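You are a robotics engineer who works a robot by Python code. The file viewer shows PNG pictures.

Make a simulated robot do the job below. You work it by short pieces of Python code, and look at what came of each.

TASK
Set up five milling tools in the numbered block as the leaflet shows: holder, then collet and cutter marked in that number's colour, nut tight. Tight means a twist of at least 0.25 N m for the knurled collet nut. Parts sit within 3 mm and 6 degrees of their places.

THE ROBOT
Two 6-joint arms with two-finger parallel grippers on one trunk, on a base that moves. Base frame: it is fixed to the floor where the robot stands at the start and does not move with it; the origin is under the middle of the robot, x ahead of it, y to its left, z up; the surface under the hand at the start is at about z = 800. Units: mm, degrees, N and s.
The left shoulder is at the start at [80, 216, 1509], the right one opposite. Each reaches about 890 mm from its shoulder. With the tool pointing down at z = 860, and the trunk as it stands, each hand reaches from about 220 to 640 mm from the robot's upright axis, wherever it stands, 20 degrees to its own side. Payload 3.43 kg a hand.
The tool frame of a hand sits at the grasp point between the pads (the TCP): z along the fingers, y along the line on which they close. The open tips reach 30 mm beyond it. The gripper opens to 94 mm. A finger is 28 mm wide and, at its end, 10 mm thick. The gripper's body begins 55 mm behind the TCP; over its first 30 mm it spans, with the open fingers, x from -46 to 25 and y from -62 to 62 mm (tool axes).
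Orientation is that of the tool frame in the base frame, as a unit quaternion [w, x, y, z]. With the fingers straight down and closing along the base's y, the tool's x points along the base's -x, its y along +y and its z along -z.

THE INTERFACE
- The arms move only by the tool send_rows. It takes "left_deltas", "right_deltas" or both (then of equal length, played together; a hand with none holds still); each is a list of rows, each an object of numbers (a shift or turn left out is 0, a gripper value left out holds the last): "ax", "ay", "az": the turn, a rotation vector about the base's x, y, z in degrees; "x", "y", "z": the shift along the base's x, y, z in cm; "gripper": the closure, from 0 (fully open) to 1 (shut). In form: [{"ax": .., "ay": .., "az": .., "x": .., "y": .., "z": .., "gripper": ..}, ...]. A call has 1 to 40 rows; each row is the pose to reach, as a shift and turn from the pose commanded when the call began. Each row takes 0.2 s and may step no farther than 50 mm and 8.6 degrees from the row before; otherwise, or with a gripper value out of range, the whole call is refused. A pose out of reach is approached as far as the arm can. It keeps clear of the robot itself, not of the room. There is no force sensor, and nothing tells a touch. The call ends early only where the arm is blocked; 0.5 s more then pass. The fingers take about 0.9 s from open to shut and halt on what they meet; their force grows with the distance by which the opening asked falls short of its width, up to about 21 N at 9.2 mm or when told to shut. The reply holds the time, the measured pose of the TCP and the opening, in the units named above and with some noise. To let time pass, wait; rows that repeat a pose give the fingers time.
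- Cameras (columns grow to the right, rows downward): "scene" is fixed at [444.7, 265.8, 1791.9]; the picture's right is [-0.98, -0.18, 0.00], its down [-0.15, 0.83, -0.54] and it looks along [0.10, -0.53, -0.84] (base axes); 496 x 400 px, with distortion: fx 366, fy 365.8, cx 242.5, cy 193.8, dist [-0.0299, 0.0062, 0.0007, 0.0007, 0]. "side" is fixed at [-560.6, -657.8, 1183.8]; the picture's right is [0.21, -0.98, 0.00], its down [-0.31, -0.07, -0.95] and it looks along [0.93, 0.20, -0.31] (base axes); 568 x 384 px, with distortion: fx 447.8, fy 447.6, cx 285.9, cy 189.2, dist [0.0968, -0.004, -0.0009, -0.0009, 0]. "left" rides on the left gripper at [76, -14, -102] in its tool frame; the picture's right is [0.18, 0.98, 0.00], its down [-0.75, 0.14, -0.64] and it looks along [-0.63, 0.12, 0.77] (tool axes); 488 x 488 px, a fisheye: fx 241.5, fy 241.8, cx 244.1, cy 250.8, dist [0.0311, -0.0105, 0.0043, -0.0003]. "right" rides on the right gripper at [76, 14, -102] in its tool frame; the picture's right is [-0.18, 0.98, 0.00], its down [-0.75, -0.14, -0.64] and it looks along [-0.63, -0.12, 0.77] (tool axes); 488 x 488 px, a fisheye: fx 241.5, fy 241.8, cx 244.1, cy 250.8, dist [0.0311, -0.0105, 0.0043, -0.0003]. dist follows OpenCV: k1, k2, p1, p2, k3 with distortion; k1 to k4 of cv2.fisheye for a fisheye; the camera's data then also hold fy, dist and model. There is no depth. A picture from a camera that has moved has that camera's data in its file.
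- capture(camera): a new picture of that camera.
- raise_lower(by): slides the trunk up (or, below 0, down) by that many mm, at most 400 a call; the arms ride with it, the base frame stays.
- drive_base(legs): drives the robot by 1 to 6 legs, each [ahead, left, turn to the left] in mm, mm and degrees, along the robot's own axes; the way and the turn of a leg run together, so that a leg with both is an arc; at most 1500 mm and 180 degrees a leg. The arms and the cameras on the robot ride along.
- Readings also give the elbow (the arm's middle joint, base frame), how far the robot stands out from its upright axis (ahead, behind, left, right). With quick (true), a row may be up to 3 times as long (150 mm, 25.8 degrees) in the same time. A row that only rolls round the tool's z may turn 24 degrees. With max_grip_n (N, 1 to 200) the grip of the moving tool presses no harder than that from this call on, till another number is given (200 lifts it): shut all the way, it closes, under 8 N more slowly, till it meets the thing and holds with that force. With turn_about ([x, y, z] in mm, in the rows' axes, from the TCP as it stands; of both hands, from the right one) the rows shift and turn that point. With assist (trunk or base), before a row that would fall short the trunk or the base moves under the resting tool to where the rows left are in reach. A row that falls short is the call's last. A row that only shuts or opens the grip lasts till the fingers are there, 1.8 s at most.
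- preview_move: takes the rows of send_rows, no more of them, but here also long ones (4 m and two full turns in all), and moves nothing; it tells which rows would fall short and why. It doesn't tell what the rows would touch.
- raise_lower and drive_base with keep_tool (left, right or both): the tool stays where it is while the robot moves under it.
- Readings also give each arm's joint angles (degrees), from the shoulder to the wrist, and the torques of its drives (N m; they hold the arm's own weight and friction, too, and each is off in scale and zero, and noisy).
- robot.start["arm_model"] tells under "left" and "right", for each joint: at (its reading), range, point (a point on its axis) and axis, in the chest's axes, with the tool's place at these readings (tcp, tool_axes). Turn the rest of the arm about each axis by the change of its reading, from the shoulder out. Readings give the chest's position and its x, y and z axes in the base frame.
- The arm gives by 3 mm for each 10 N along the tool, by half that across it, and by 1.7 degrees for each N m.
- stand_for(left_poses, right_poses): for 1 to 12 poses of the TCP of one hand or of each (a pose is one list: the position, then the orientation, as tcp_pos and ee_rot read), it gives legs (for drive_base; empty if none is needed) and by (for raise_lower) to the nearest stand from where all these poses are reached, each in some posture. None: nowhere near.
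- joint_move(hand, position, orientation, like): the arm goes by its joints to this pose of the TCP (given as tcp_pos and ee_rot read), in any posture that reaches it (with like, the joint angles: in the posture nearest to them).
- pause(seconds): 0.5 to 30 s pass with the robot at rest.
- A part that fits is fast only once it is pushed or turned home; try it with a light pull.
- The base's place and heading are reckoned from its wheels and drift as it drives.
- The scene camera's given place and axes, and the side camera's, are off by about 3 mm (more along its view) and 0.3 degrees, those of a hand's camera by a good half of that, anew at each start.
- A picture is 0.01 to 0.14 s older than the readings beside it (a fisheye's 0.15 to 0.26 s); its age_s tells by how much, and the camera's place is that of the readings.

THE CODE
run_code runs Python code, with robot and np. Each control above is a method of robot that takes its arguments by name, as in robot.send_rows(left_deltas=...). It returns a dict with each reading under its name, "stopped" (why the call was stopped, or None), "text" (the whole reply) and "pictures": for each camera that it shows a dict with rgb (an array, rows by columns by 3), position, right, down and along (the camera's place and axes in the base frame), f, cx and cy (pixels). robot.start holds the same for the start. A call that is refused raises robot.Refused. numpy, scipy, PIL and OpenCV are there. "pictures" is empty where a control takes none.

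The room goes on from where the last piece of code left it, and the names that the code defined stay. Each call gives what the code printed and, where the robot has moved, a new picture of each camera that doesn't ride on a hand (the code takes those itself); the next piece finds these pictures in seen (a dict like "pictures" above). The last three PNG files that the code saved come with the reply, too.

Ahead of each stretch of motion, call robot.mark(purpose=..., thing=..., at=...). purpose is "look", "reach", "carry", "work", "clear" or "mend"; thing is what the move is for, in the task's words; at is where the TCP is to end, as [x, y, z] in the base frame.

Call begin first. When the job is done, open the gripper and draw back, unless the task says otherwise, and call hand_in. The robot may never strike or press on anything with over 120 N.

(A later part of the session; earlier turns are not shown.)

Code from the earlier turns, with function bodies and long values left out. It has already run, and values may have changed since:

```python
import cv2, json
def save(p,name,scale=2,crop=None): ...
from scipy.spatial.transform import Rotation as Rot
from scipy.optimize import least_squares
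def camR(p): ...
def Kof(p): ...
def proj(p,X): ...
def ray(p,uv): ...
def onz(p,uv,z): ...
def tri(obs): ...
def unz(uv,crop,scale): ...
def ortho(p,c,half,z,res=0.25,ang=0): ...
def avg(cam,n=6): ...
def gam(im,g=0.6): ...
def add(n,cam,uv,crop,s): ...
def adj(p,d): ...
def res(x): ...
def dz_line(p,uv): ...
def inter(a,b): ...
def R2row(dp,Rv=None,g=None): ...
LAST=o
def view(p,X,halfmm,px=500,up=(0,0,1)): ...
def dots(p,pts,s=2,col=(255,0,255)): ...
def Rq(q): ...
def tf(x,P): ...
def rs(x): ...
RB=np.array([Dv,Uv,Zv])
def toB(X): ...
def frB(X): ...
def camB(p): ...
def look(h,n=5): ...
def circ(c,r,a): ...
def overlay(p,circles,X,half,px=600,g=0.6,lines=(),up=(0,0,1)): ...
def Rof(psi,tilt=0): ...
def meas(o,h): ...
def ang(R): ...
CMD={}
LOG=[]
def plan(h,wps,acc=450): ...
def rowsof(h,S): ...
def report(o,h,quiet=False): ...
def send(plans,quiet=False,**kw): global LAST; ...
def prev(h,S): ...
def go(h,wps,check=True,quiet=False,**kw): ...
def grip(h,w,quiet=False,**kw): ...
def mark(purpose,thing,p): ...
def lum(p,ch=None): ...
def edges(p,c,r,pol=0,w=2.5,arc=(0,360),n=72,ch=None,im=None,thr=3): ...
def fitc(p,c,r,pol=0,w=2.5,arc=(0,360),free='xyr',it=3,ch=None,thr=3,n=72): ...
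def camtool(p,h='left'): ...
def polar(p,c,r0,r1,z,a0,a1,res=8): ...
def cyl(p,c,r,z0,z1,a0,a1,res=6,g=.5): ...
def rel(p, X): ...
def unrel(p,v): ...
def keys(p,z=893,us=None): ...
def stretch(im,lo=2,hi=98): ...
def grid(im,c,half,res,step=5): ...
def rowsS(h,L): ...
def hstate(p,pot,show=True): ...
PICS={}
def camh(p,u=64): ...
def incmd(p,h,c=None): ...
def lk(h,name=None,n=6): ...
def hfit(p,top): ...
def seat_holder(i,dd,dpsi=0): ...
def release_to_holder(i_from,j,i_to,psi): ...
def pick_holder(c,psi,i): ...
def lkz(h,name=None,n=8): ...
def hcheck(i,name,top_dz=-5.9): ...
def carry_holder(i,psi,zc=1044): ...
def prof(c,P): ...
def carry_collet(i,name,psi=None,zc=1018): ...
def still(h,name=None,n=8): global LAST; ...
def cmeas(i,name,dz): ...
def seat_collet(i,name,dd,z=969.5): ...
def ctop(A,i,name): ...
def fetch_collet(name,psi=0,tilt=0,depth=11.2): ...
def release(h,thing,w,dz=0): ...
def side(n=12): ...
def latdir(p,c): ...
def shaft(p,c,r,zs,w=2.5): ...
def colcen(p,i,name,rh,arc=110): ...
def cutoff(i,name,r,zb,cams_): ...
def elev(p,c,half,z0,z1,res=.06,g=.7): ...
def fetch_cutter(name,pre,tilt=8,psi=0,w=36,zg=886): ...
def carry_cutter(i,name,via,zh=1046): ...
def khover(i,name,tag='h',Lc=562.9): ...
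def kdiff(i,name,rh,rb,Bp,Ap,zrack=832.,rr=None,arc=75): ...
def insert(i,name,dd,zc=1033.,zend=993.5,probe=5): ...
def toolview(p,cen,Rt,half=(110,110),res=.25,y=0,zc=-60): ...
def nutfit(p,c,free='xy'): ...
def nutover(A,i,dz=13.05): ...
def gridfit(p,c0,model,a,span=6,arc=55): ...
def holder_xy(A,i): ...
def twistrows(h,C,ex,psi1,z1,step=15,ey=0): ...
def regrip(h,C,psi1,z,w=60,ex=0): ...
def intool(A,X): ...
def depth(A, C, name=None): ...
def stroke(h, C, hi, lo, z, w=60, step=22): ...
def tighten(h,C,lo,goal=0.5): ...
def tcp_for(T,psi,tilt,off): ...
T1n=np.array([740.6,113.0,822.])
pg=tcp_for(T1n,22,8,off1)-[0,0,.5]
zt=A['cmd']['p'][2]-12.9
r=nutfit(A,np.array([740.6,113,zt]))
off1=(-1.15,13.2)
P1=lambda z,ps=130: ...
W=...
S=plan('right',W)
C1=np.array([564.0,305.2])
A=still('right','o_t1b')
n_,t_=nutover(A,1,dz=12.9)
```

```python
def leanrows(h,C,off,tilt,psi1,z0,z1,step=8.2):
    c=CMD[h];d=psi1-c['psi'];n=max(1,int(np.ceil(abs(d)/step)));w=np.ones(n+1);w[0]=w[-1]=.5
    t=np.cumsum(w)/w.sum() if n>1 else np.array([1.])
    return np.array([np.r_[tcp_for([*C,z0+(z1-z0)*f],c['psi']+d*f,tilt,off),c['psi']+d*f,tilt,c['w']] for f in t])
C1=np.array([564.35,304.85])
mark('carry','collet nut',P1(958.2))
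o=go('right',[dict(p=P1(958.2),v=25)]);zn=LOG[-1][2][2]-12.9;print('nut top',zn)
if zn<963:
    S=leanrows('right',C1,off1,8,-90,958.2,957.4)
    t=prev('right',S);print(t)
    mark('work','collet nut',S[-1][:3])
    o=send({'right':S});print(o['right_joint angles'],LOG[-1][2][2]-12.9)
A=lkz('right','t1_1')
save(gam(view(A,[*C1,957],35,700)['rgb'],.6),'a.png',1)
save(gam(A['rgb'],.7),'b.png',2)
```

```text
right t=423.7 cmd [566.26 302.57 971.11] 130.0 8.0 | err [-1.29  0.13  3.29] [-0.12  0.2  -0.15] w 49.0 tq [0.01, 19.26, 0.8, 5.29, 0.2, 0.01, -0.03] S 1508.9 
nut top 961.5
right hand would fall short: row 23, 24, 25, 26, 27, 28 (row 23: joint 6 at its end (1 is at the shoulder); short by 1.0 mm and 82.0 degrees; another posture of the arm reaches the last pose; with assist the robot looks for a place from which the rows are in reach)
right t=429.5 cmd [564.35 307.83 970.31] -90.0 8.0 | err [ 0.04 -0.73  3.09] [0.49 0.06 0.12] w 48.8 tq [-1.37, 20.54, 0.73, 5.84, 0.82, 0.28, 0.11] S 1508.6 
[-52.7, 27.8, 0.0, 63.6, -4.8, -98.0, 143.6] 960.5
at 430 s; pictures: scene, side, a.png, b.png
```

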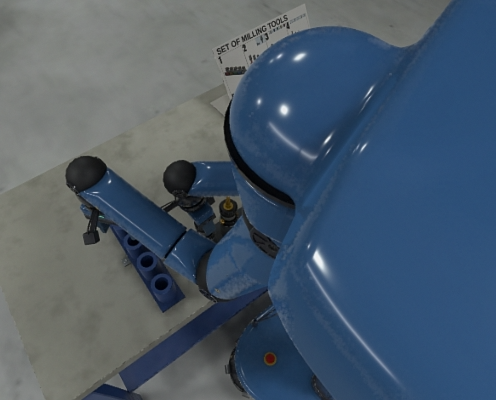

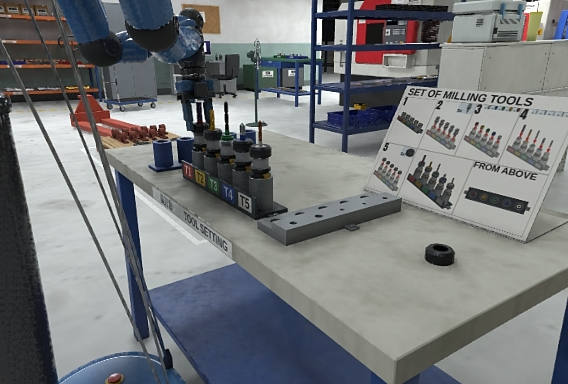

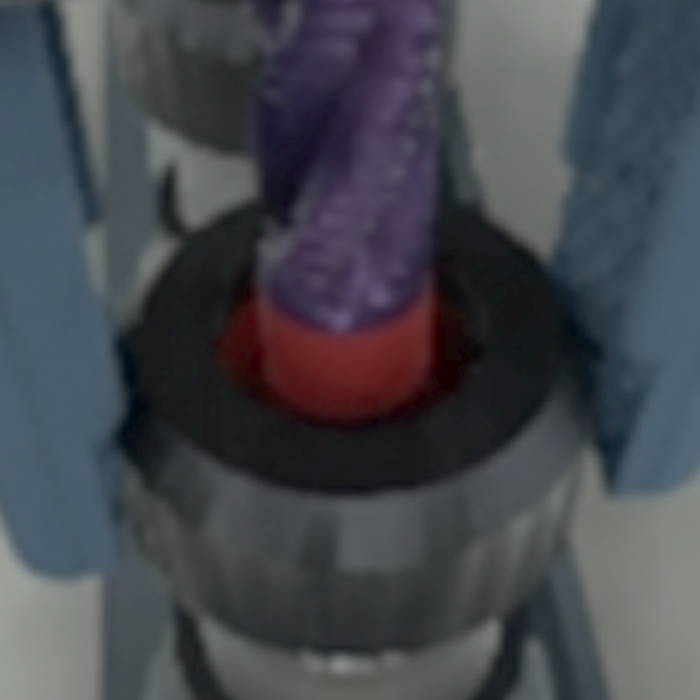

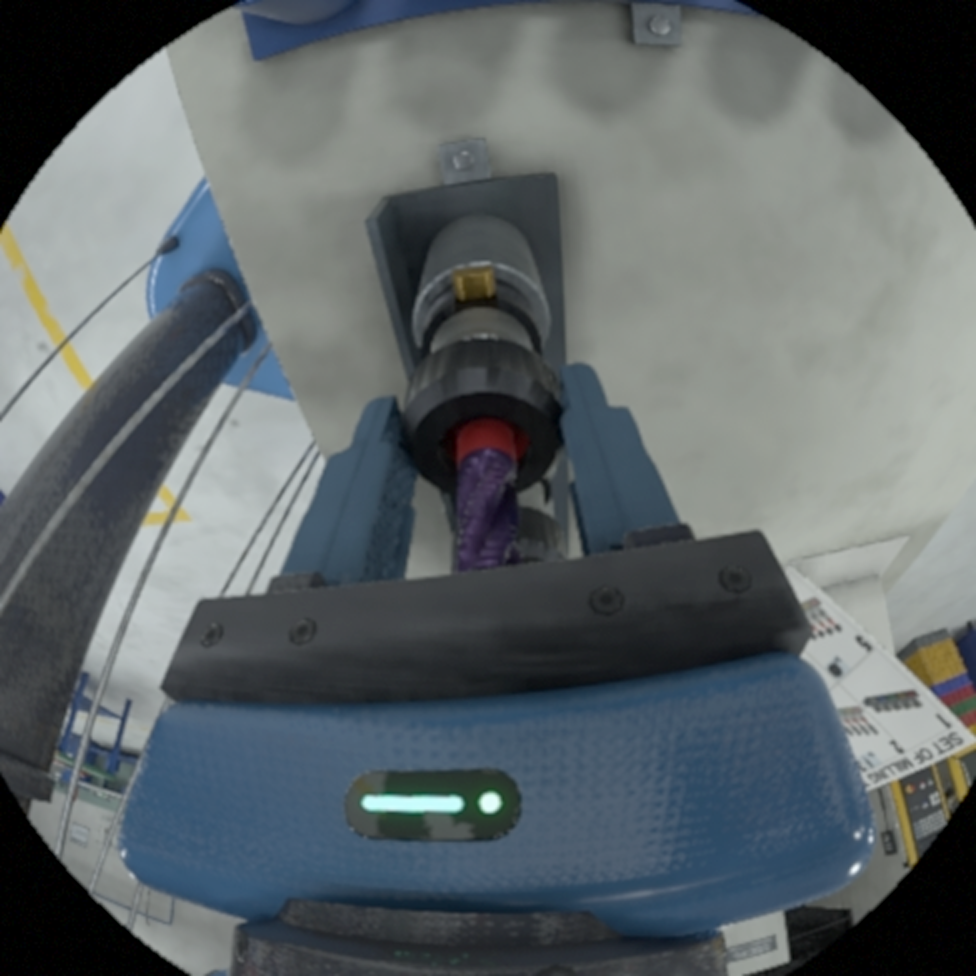

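```python
C1v=np.array([565.0,305.0]);z=974.5
mark('work','collet nut',[*C1v,z-1.4])
c=dict(CMD['right'])
S0=rowsS('right',[dict(w=60),dict(p=c['p']+(np.r_[C1v,z]-c['p'])*.5,tilt=4,psi=-86),dict(p=[*C1v,z],tilt=0,psi=-79)])
CMD['right']=dict(p=np.r_[C1v,z],psi=-79,tilt=0,w=60);S1=twistrows('right',C1v,0,216,z,23.5)
S2=S1[-1:].copy();S2[0,5]=0
CMD['right']=dict(p=np.r_[C1v,z],psi=216,tilt=0,w=0);S3=twistrows('right',C1v,0,-114,z-1.375,22)
CMD['right']=c
o=send({'right':np.vstack([S0,S1,S2,S3])});print(o['right_joint angles'],LOG[-1][2]);z-=1.375
A=lkz('right','t1_2')
save(gam(view(A,[*C1,957],35,700)['rgb'],.6),'a.png',1)
s=side();save(gam(s['rgb'],.7),'b.png',8,(160,60,250,160))
```

```text
right t=438.0 cmd [565.   305.   973.12] -114.0 0.0 | err [ 0.43 -1.18  0.08] [-0.16  0.11 -0.02] w 48.4 tq [-2.07, 21.71, 0.66, 7.37, 0.55, 0.19, 0.09] S 1506.9 
[-50.6, 23.0, 0.0, 71.8, 0.0, -94.9, 166.4] [565.43 303.82 973.2 ]
at 438 s; pictures: scene, side, a.png, b.png
```

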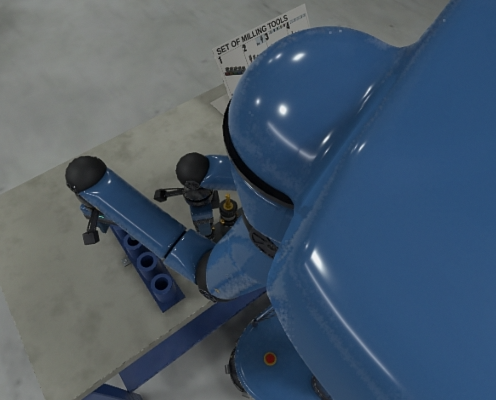

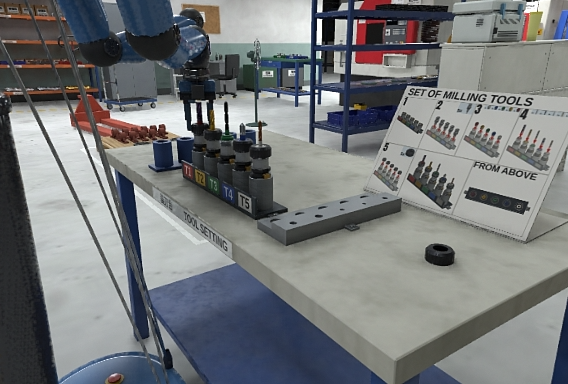

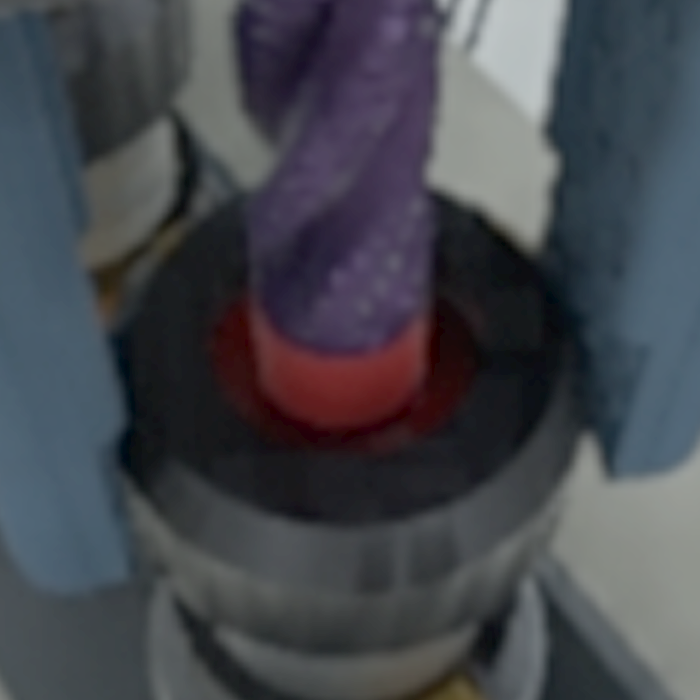

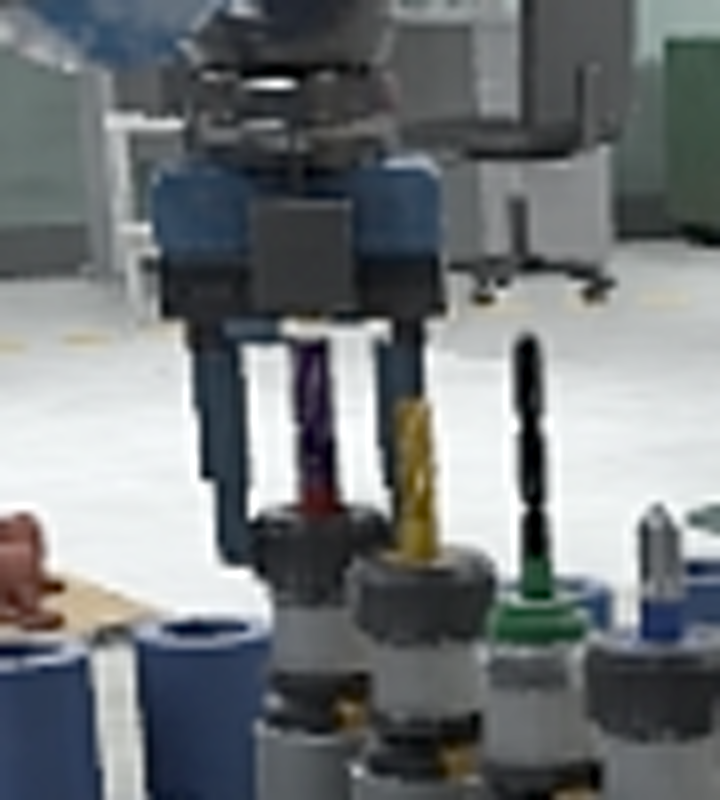

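```python
ok=True
for k in range(2):
    o=stroke('right',C1v,216,-114,z);z-=330/360*1.5
    if o['right_joint torques'][6]>0.2: ok=False;break
if ok:
    o=stroke('right',C1v,216,-34,z)
tighten('right',C1v,-114)
A=lkz('right','t1_5')
save(gam(view(A,[*C1,957],35,700)['rgb'],.6),'a.png',1)
s=side();PICS['side_t1']=s;save(gam(s['rgb'],.7),'b.png',8,(160,60,250,160))
print(robot.start['arm_model']['right'])
```

```text
right t=446.7 cmd [565.   305.   971.75] -114.0 0.0 | err [-0.75 -0.52  0.45] [-0.05  0.    0.  ] w 48.4 tq [0.54, 22.71, 0.66, 6.43, 0.32, 0.01, 0.1] S 1508.0 
  J7 166.2 torque 0.1 z 972.2
right t=455.4 cmd [565.   305.   970.38] -114.0 0.0 | err [-0.84 -1.29  0.23] [0.07 0.13 0.09] w 48.4 tq [0.47, 23.13, 0.72, 7.2, 0.27, -0.21, 0.07] S 1508.0 
  J7 166.2 torque 0.07 z 970.6
right t=463.3 cmd [565.   305.   969.33] -34.0 0.0 | err [ 0.86 -0.91  0.87] [ 0.7  -0.12  0.34] w 48.4 tq [0.55, 23.39, 0.62, 7.12, -0.03, -0.09, 0.42] S 1508.2 
  J7 85.4 torque 0.42 z 970.2
right t=464.2 cmd [565.   305.   969.28] -46.2 0.0 | err [ 0.72 -0.91  0.82] [ 0.45 -0.16  0.16] w 48.4 tq [0.75, 22.13, 0.74, 7.02, 0.25, -0.33, 0.51] S 1509.0 
tight 0.51 extra 12.173913043478267
{'at': [71.62, 27.39, 0.0, 79.82, -0.01, -107.21, -71.61], 'range': [[-107.0, 107.0], [-66.0, 124.0], [0.0, 0.0], [2.0, 147.0], [-164.0, 164.0], [-115.0, 115.0], [-172.0, 172.0]], 'point': [[79.7, -215.4, 102.1], [79.7, -215.4, 0.3], [95.5, -262.9, -96.3], [142.7, -404.8, -304.5], [176.8, -507.3, -309.7], [241.8, -703.1, -245.8], [241.8, -703.1, -315.8]], 'axis': [[0.0002, -0.0002, -1.0], [-0.949, -0.3154, -0.0001], [0.0, 0.0, 0.0], [-0.949, -0.3154, -0.0001], [0.3012, -0.9064, 0.2961], [-0.949, -0.3153, 0.0], [0.0001, -0.0002, -1.0]], 'slides': [False, False, False, False, False, False, False], 'tcp':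 [241.8, -703.1, -450.8], 'tool_axes': [[-1.0, 0.0001, -0.0001], [0.0001, 1.0, -0.0002], [0.0001, -0.0002, -1.0]]}
at 464 s; pictures: scene, side, a.png, b.png
```

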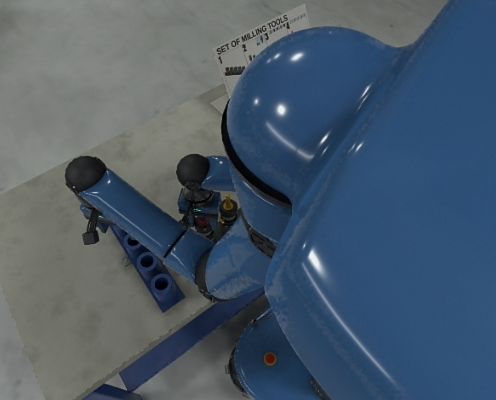

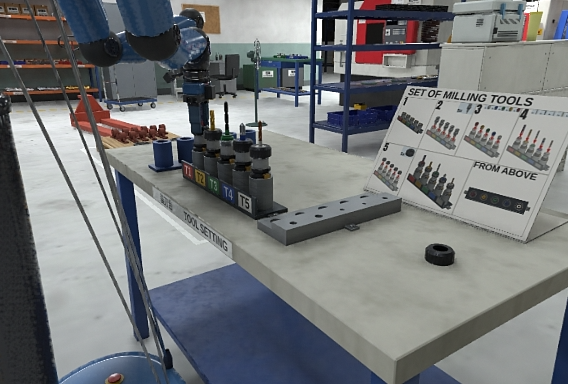

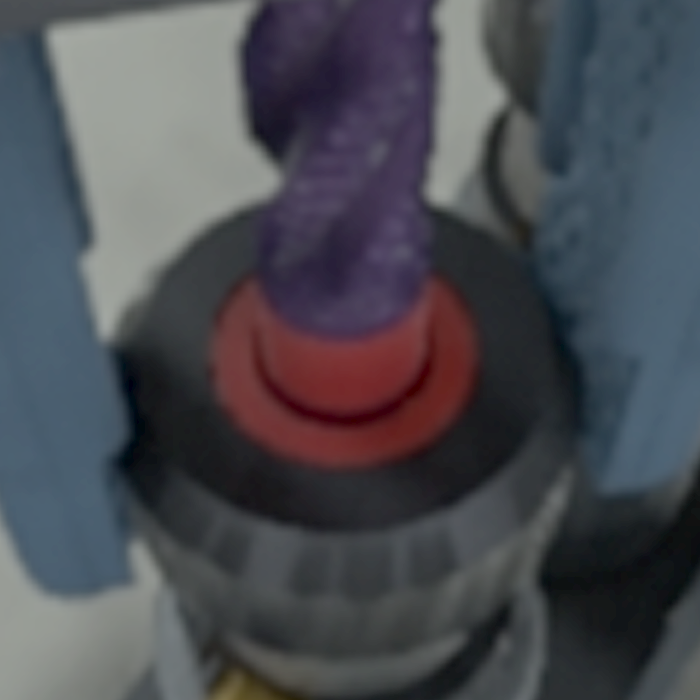

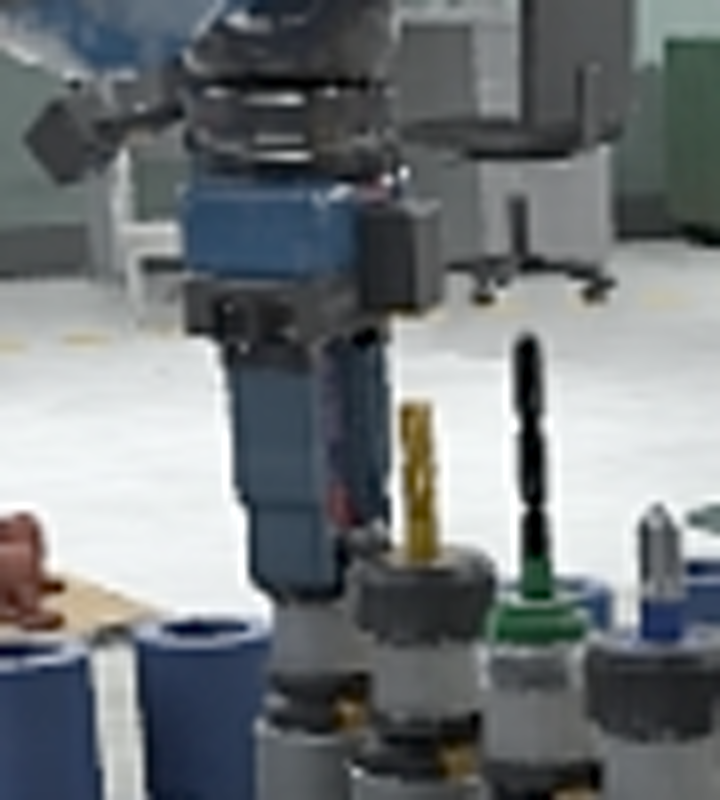

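```python
o=send({'right':twistrows('right',C1v,0,CMD['right']['psi']-6,CMD['right']['p'][2],12)})
s=side(24);PICS['side_t1']=s
def boxedges(lo,hi):
    E=[]
    for i in range(3):
        j,k=[a for a in range(3) if a!=i]
        for a in (lo[j],hi[j]):
            for b in (lo[k],hi[k]):
                P=np.zeros(3);Q=np.zeros(3);P[i]=lo[i];Q[i]=hi[i];P[j]=Q[j]=a;P[k]=Q[k]=b;E.append((P,Q))
    return E
def drawgrip(s,P,R_,boxes,X,half=100,px=900):
    v=view(s,X,half,px);im=np.ascontiguousarray(gam(v['rgb'],.6))
    for (lo,hi),col in boxes:
        for a,b in boxedges(lo,hi):
            u=proj(v,[P+R_@a,P+R_@b]);cv2.line(im,tuple(np.round(u[0]).astype(int).tolist()),tuple(np.round(u[1]).astype(int).tolist()),col,1)
    return im,v
c=CMD['right'];P=c['p']+[0,0,.7];R_=Rof(c['psi'])
BX=[(((-24,-47,-75),(25,47,-55)),(255,255,0)),(((-46,-18,-101),(-25,18,-61)),(255,0,255)),(((-14,-34,-55),(14,-24,30)),(0,255,0))]
im,v=drawgrip(s,P,R_,BX,P+[0,-20,50])
save(im,'a.png',1)
A=PICS['o_t2'];save(elev(A,[566,145],25,935,1050,res=.08),'b.png',1)
```

```text
right t=464.8 cmd [565.   305.   969.28] -52.2 0.0 | err [ 0.65 -0.84  0.82] [ 1.02 -0.17  0.16] w 48.4 tq [-0.15, 21.94, 0.49, 6.69, 0.58, -0.4, 0.59] S 1508.7
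at 465 s; pictures: scene, side, a.png, b.png
```

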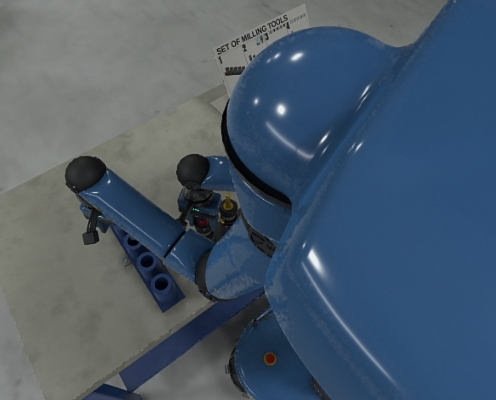

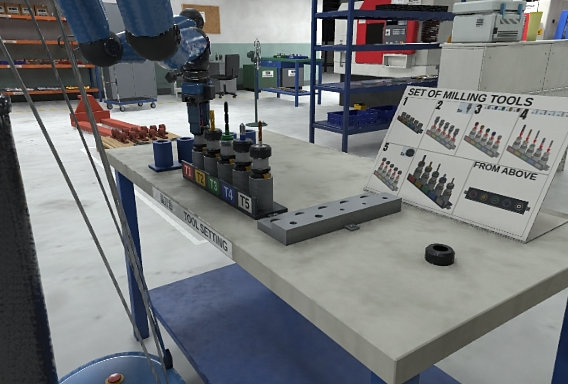

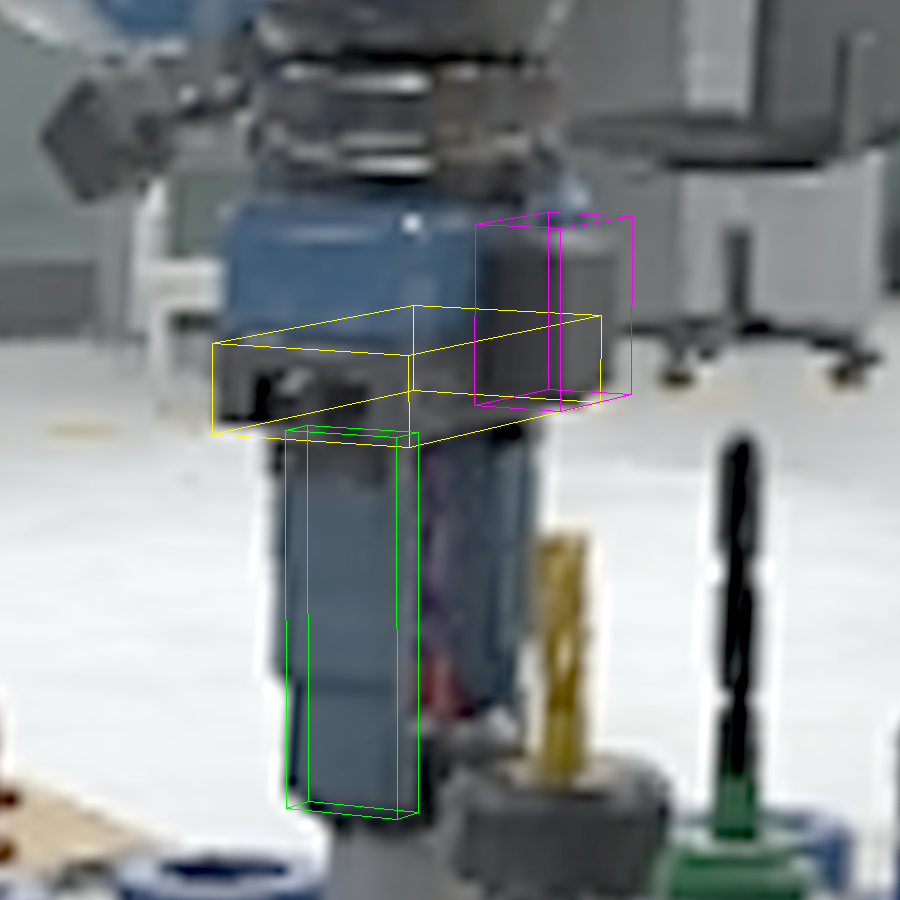

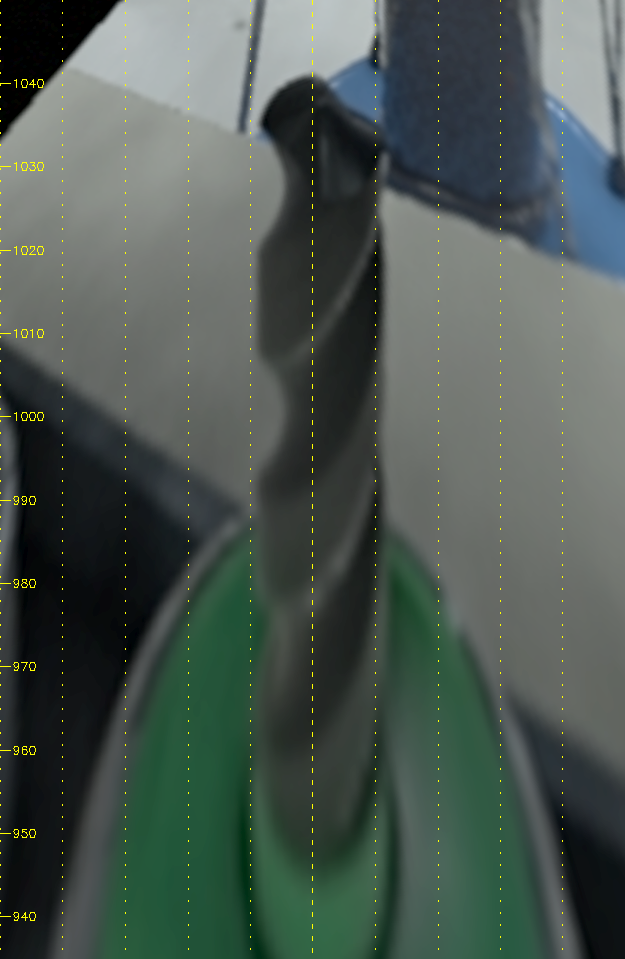

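```python
def mkfk(h):
    M=robot.start['arm_model'][h];at=np.array(M['at']);pts=np.array(M['point']);ax=np.array(M['axis'])
    cp=np.array(LAST['chest position']);CA=np.array(LAST['chest axes'])
    def fk(q,allp=False):
        R_=np.eye(3);t=np.zeros(3);PP=[]
        for i in range(7):
            if i!=2:
                a=ax[i]/np.linalg.norm(ax[i]);Ri=Rot.from_rotvec(a*np.radians(q[i]-at[i])).as_matrix()
                t=t+R_@(pts[i]-Ri@pts[i]);R_=R_@Ri
            PP.append(toB(cp+(R_@pts[i]+t)@CA))
        P=toB(cp+(R_@np.array(M['tcp'])+t)@CA);Rt=RB@CA.T@R_@np.array(M['tool_axes']).T
        return (P,Rt,np.array(PP)) if allp else (P,Rt)
    return fk
fk=mkfk('right');q0=np.array(LAST['right_joint angles'])
P,Rt=fk(q0);print(P,CMD['right']['p'],np.degrees(Rot.from_matrix(Rt@Rof(CMD['right']['psi']).T).magnitude()))
def ik(p,psi,tilt,q0,fk=fk):
    Rd=Rof(psi,tilt);idx=[0,1,3,4,5,6]
    def f(x):
        q=np.zeros(7);q[idx]=x;P,Rt=fk(q);return np.r_[P-p,200*Rot.from_matrix(Rt@Rd.T).as_rotvec()]
    s=least_squares(f,np.array(q0)[idx]);q=np.zeros(7);q[idx]=s.x;return q,np.linalg.norm(s.fun)
C3=np.array([565.8,145.2])
for th,off in ((-18,(11,15)),(-19,(10,16))):
    print('tilt',th);q=np.array([-37,5,0,95,0,-100,170.])
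    for ps in range(-140,231,15):
        q,e=ik(tcp_for([*C3,958],ps,th,off),ps,th,q);print(ps,q.round(1),round(e,2))
N4=np.array([701,-415,822.])
q=np.array([37,35,0,40,0,-60,165.])
for ps in (-210,-205,-200,-190):
    q,e=ik(tcp_for(N4,ps,-19,(10,16)),ps,-19,q);print('pick',ps,q.round(1),round(e,2))
```

```text
[565.05 303.87 970.11] [565.   305.   969.28] 1.1631728128204748
tilt -18
-140 [-35.2  -8.2   0.  108.3   1.  -82.1 176.9] 0.0
-125 [-31.4  -7.5   0.  107.6   6.7 -83.3 158.3] 0.0
-110 [-28.2  -5.9   0.  106.   11.5 -86.2 140.5] 0.0
-95 [-25.8  -3.4   0.  103.5  15.1 -90.1 123.9] 0.0
-80 [-24.4  -0.5   0.  100.4  17.3 -94.5 108.3] 0.0
-65 [-24.    2.7   0.   96.8  18.2 -98.7  93.5] 0.0
-50 [ -24.3    5.9    0.    92.9   17.9 -102.6   79.3] 0.0
-35 [ -25.4    9.     0.    89.    16.5 -106.    65.5] 0.0
-20 [ -26.9   11.7    0.    85.4   14.2 -108.7   51.8] 0.0
-5 [ -28.9   14.     0.    82.3   11.1 -110.7   38.2] 0.0
10 [ -31.2   15.7    0.    79.9    7.4 -112.1   24.7] 0.0
25 [ -33.7   16.7    0.    78.5    3.4 -112.8   11.2] 0.0
40 [ -36.2   16.9    0.    78.1   -0.7 -113.    -2.3] 0.0
55 [ -38.8   16.4    0.    78.9   -4.8 -112.6  -15.7] 0.0
70 [ -41.2   15.2    0.    80.6   -8.7 -111.7  -29.2] 0.0
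85 [ -43.4   13.3    0.    83.3  -12.2 -110.1  -42.8] 0.0
100 [ -45.2   10.8    0.    86.6  -15.1 -107.8  -56.4] 0.0
115 [ -46.7    8.     0.    90.3  -17.1 -104.9  -70.1] 0.0
130 [ -47.5    4.8    0.    94.2  -18.1 -101.4  -84.1] 0.0
145 [-47.6   1.6   0.   98.  -18.1 -97.3 -98.4] 0.0
160 [ -46.8   -1.5    0.   101.5  -16.8  -93.  -113.4] 0.0
175 [ -45.1   -4.3    0.   104.4  -14.1  -88.7 -129.3] 0.0
190 [ -42.4   -6.5    0.   106.6  -10.   -85.1 -146.4] 0.0
205 [ -39.    -7.9    0.   108.    -4.8  -82.7 -164.5] 0.0
220 [ -35.2   -8.2    0.   108.3    1.   -82.1 -183.1] 0.0
tilt -19
-140 [-35.1  -8.7   0.  108.7   1.  -81.  176.8] 0.0
-125 [-31.2  -8.    0.  108.    7.1 -82.4 158. ] 0.0
-110 [-27.9  -6.2   0.  106.3  12.2 -85.5 140.1] 0.0
-95 [-25.4  -3.7   0.  103.8  16.  -89.7 123.5] 0.0
-80 [-24.   -0.6   0.  100.5  18.3 -94.3 107.9] 0.0
-65 [-23.5   2.7   0.   96.7  19.2 -98.8  93.2] 0.0
-50 [ -23.9    6.     0.    92.7   18.9 -102.9   79.1] 0.0
-35 [ -25.     9.2    0.    88.7   17.4 -106.4   65.4] 0.0
-20 [ -26.6   12.     0.    84.9   14.9 -109.2   51.7] 0.0
-5 [ -28.7   14.4    0.    81.7   11.7 -111.3   38.2] 0.0
10 [ -31.1   16.2    0.    79.2    7.8 -112.8   24.7] 0.0
25 [ -33.6   17.2    0.    77.7    3.6 -113.6   11.2] 0.0
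40 [ -36.2   17.5    0.    77.4   -0.8 -113.8   -2.3] 0.0
55 [ -38.9   16.9    0.    78.1   -5.1 -113.4  -15.7] 0.0
70 [ -41.3   15.6    0.    80.    -9.2 -112.4  -29.2] 0.0
85 [ -43.6   13.7    0.    82.7  -12.9 -110.7  -42.7] 0.0
100 [ -45.6   11.1    0.    86.2  -15.9 -108.3  -56.3] 0.0
115 [ -47.1    8.2    0.    90.   -18.  -105.3  -70. ] 0.0
130 [ -47.9    4.9    0.    94.1  -19.1 -101.6  -83.8] 0.0
145 [-48.1   1.5   0.   98.  -19.1 -97.3 -98.1] 0.0
160 [ -47.3   -1.7    0.   101.6  -17.7  -92.7 -113. ] 0.0
175 [ -45.5   -4.6    0.   104.7  -14.9  -88.2 -128.9] 0.0
190 [ -42.7   -6.9    0.   107.   -10.7  -84.3 -146. ] 0.0
205 [ -39.1   -8.3    0.   108.4   -5.2  -81.7 -164.3] 0.0
220 [ -35.1   -8.7    0.   108.7    1.   -81.  -183.2] 0.0
pick -210 [ 39.6  27.5   0.   35.6   3.7 -44.3 169.8] 0.0
pick -205 [ 40.5  28.    0.   34.8   6.4 -44.4 162.4] 0.0
pick -200 [ 41.3  28.7   0.   33.5   9.  -44.5 154.9] 0.0
pick -190 [ 42.8  31.1   0.   29.1  13.9 -44.6 140.2] 0.0
at 465 s; pictures: none, as the robot has not moved
```

```python
off3=(10,16);TH=-19
for zt in (961,955):
    print(zt,prev('right',rowsS('right',[dict(p=tcp_for([*C3,zt],ps,TH,off3),psi=ps,tilt=TH) for ps in [-60,-100,-133]+list(range(-120,66,10))])))
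for ps in (-100,-85,-70,-55,-40):
    q,e=ik(tcp_for([*C3,1067],ps,TH,off3),ps,TH,[-25,0,0,100,15,-100,110]);print('over',ps,q.round(1))
    print(prev('right',rowsS('right',[dict(p=tcp_for([*C3,1067],ps,TH,off3),psi=ps,tilt=TH)])))
print(prev('right',rowsS('right',[dict(p=[660,0,1000],psi=-120,tilt=-10),dict(p=tcp_for(N4+[0,0,35],-205,TH,off3),psi=-205,tilt=TH),dict(p=tcp_for(N4,-205,TH,off3))])))
for zt in (1067,1040,1010,980):
    print(zt,[ (ps,ik(tcp_for([*C3,zt],ps,TH,off3),ps,TH,[-25,0,0,100,15,-100,60])[0][5].round(1)) for ps in (-70,-50,-30,-10,10)])
```

```text
961 every row is in reach
955 every row is in reach
over -100 [ -26.1   -0.6    0.   120.6   15.6 -107.4  134.1]
every row is in reach
over -85 [ -24.3    2.2    0.   117.4   19.1 -111.4  119.3]
every row is in reach
over -70 [ -23.6    5.3    0.   113.7   21.1 -115.6  105. ]
every row is in reach
over -55 [ -23.7    8.4    0.   109.7   21.7 -119.6   90.9]
right hand would fall short: row 1 (row 1: joint 5 at its end (1 is at the shoulder); short by 32.0 mm and 3.0 degrees; no clear posture reaches the last pose from here; it does with the base -71.0 mm ahead and -71.0 to the left; it does with the tool turned by [9.0, -11.0, -3.0] degrees about the base axes; with assist the robot looks for a place from which the rows are in reach)
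over -40 [ -24.6   11.4    0.   105.7   20.9 -123.2   76.8]
right hand would fall short: row 1 (row 1: joint 5 at its end (1 is at the shoulder); short by 52.0 mm and 6.0 degrees; no clear posture reaches the last pose from here; it does with the base -71.0 mm ahead and -71.0 to the left; it does with the tool turned by [2.0, -14.0, -5.0] degrees about the base axes; with assist the robot looks for a place from which the rows are in reach)
every row is in reach
1067 [(-70, np.float64(-115.6)), (-50, np.float64(-120.8)), (-30, np.float64(-125.4)), (-10, np.float64(-128.9)), (10, np.float64(-131.2))]
1040 [(-70, np.float64(-111.1)), (-50, np.float64(-116.4)), (-30, np.float64(-121.0)), (-10, np.float64(-124.5)), (10, np.float64(-126.8))]
1010 [(-70, np.float64(-106.0)), (-50, np.float64(-111.5)), (-30, np.float64(-116.1)), (-10, np.float64(-119.6)), (10, np.float64(-121.8))]
980 [(-70, np.float64(-101.0)), (-50, np.float64(-106.6)), (-30, np.float64(-111.1)), (-10, np.float64(-114.5)), (10, np.float64(-116.7))]
at 465 s; pictures: scene, side
```

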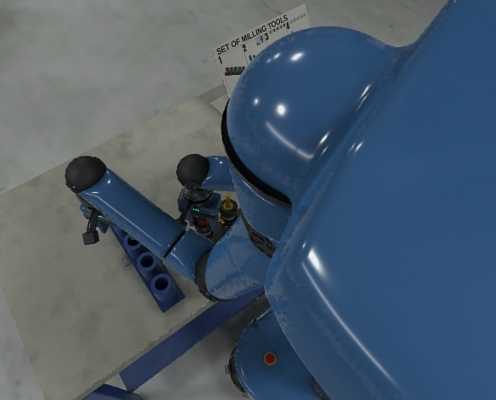

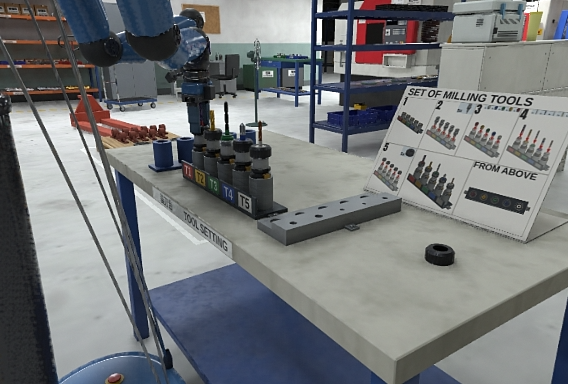

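```python
pg=tcp_for(N4,-205,TH,off3);print(pg)
W=[dict(z=1062,psi=-65,r=14,v=180),dict(p=[675,230,1060],psi=-92,tilt=-3,r=60,v=200),dict(p=[700,-300,930],psi=-190,tilt=-17,r=90,v=230),dict(p=pg+[0,0,36],psi=-205,tilt=TH,w=70,v=180)]
keep=dict(CMD['right']);CMD['right']=dict(keep,w=66);S=plan('right',W);CMD['right']=keep
print(S.round(0));t=prev('right',S);print(t)
assert 'every row is in reach' in t
release('right','collet nut',66)
mark('reach','collet nut',pg)
go('right',W)
A=still('right','h_n4')
r=nutfit(A,N4)
save(overlay(A,[(r[0],13),(r[1],24.2),(r[2],21)],N4-[0,0,7],45,700,.5),'a.png',1)
save(gam(A['rgb'],.7),'b.png',2)
```

```text
[ 687.71 -408.8   833.87]
[[ 565.  305.  979.  -53.    0.   66.]
 [ 565.  305. 1006.  -57.    0.   66.]
 [ 565.  305. 1039.  -62.    0.   66.]
 [ 566.  304. 1056.  -65.   -0.   66.]
 [ 575.  298. 1062.  -68.   -0.   66.]
 [ 594.  285. 1061.  -72.   -1.   66.]
 [ 624.  265. 1061.  -79.   -2.   66.]
 [ 647.  246. 1060.  -86.   -2.   66.]
 [ 664.  223. 1057.  -92.   -3.   66.]
 [ 675.  196. 1051.  -98.   -4.   66.]
 [ 678.  164. 1044. -104.   -5.   66.]
 [ 680.  121. 1033. -112.   -6.   66.]
 [ 682.   77. 1022. -120.   -7.   66.]
 [ 684.   32. 1011. -129.   -8.   66.]
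 [ 686.  -12. 1001. -137.   -9.   66.]
 [ 689.  -57.  990. -145.  -11.   66.]
 [ 691. -101.  979. -153.  -12.   66.]
 [ 693. -146.  968. -162.  -13.   66.]
 [ 695. -191.  957. -170.  -14.   66.]
 [ 697. -232.  946. -177.  -15.   66.]
 [ 697. -270.  935. -184.  -16.   66.]
 [ 696. -308.  920. -190.  -17.   67.]
 [ 694. -344.  905. -196.  -18.   68.]
 [ 691. -377.  888. -201.  -18.   69.]
 [ 689. -400.  874. -204.  -19.   70.]
 [ 688. -409.  870. -205.  -19.   70.]]
every row is in reach
right t=471.6 cmd [ 687.71 -408.8   869.87] -205.0 -19.0 | err [-2.29 -1.48 -0.17] [ 0.05  0.33 -0.16] w 69.2 tq [-0.69, 21.02, 0.63, 6.91, 0.05, 0.19, 0.07] S 1508.9 
hole (array([ 700.37, -414.73,  822.  ]), np.float64(12.9), 48, 0.146) bottom (array([ 701.22, -414.95,  800.5 ]), 24.2, 61, 0.134) top (array([ 699.42, -412.65,  822.  ]), 21, 70, 0.103)
at 472 s; pictures: scene, side, a.png, b.png
```

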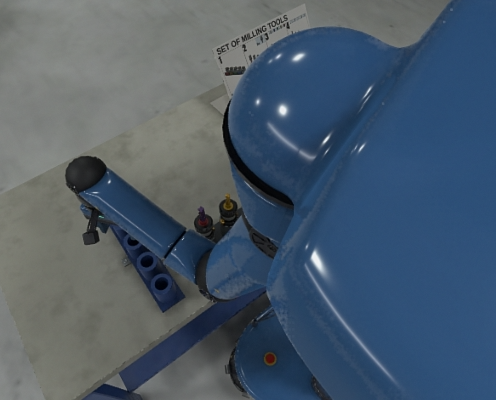

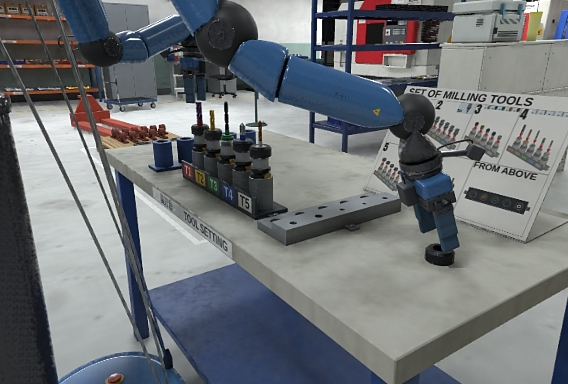

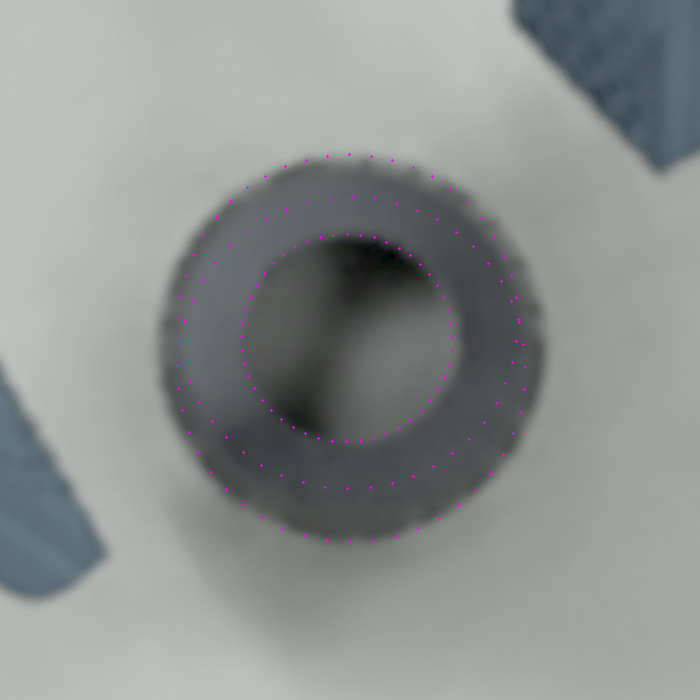

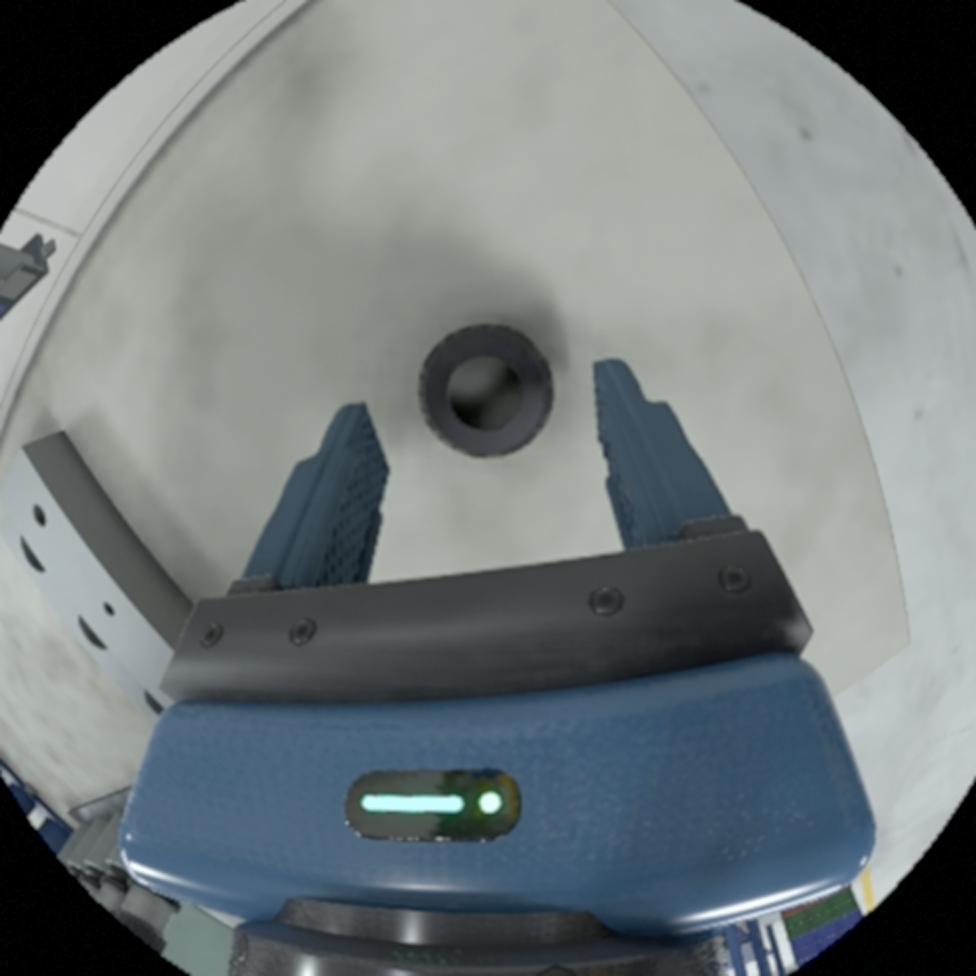

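```python
A=PICS['h_n4'];print(A['position'],A['cmd']['p'])
a=np.degrees(np.arctan2(*(A['position']-N4)[[1,0]]));print(a)
f1=fitc(A,[701,-415,816.5],24.6,1,2.5,arc=(a+70,a+290),free='xyr',thr=1.5);print(f1)
f2=fitc(A,[701,-415,822],13.15,0,1.5,free='xy',thr=1.5);print(f2)
f3=fitc(A,[701,-415,816.5],24.6,1,2.5,arc=(a+70,a+290),free='xy',thr=1.5);print(f3)
save(overlay(A,[(f3[0],24.6),(f2[0],13.15)],N4-[0,0,7],35,800,.45),'a.png',1)
# finger tip outline against the table, from the open-finger picture
R_=Rof(-205,TH);print('tip corners z at the grip',[(tcp_for(N4,-205,TH,off3)+R_@np.array([x,0,30]))[2].round(1) for x in (-14,-9,14)])
```

```text
[ 714.66 -438.42  990.89] [ 687.71 -408.8   869.66]
-59.74044748571146
(array([ 700.9 , -414.41,  816.5 ]), np.float64(24.77), 72, 0.076)
(array([ 700.91, -414.68,  822.  ]), 13.15, 71, 0.195)
(array([ 700.77, -414.26,  816.5 ]), 24.6, 72, 0.103)
tip corners z at the grip [np.float64(800.9), np.float64(802.6), np.float64(810.1)]
at 472 s; pictures: a.png
```

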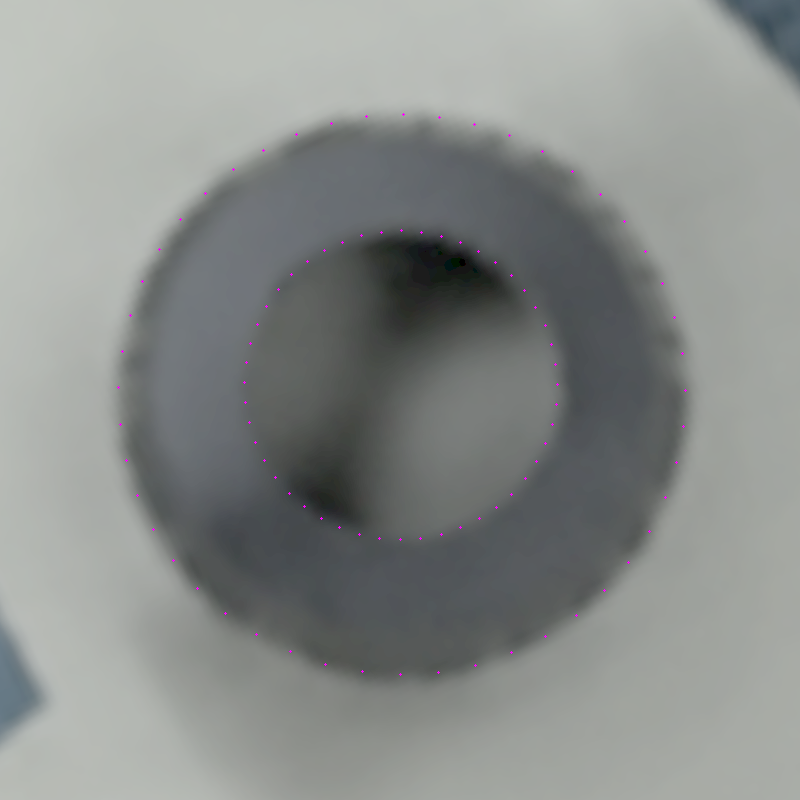

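```python
N4=np.array([700.9,-414.5,822.]);pg=tcp_for(N4,-205,TH,off3)+[0,0,.4]
mark('reach','collet nut',pg)
go('right',[dict(p=pg,w=62,v=70)])
grip('right',0)
A=lkz('right','g_n4');print(A['cmd']['p'],A['position'])
a=np.degrees(np.arctan2(*(A['position']-N4)[[1,0]]))
f2=fitc(A,N4,13.15,0,1.5,free='xy',thr=1.5);print(f2,intool(A,f2[0]))
f3=fitc(A,N4-[0,0,5.5],24.7,1,2.0,arc=(a-50,a+50),free='xy',thr=1.5);print(f3)
f4=fitc(A,N4-[0,0,5.5],24.7,1,2.0,arc=(a+130,a+230),free='xy',thr=1.5);print(f4)
save(overlay(A,[(f4[0],24.7),(f2[0],13.15)],N4-[0,0,7],40,800,.45),'a.png',1)
s=side();save(gam(s['rgb'],.7),'b.png',8,(385,170,485,275))
```

```text
right t=473.3 cmd [ 687.61 -408.3   834.27] -205.0 -19.0 | err [-1.3  -0.73  1.33] [ 0.12 -0.06 -0.  ] w 63.3 tq [-0.29, 21.81, 0.63, 6.21, 0.05, 0.3, 0.07] S 1508.9 
right t=474.4 cmd [ 687.61 -408.3   834.27] -205.0 -19.0 | err [-1.51 -0.37  1.43] [-0.01 -0.1  -0.17] w 49.4 tq [-0.49, 22.71, 0.69, 5.41, 0.04, 0.31, 0.06] S 1508.9 
[ 687.61 -408.3   836.03] [ 714.56 -437.92  957.27]
(array([ 699.87, -414.15,  822.  ]), 13.15, 69, 0.189) [ 8.27  0.12 17.69]
(array([ 700.14, -414.26,  816.5 ]), 24.7, 72, 0.194)
(array([ 701.72, -414.49,  816.5 ]), 24.7, 53, 0.169)
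at 474 s; pictures: scene, side, a.png, b.png
```

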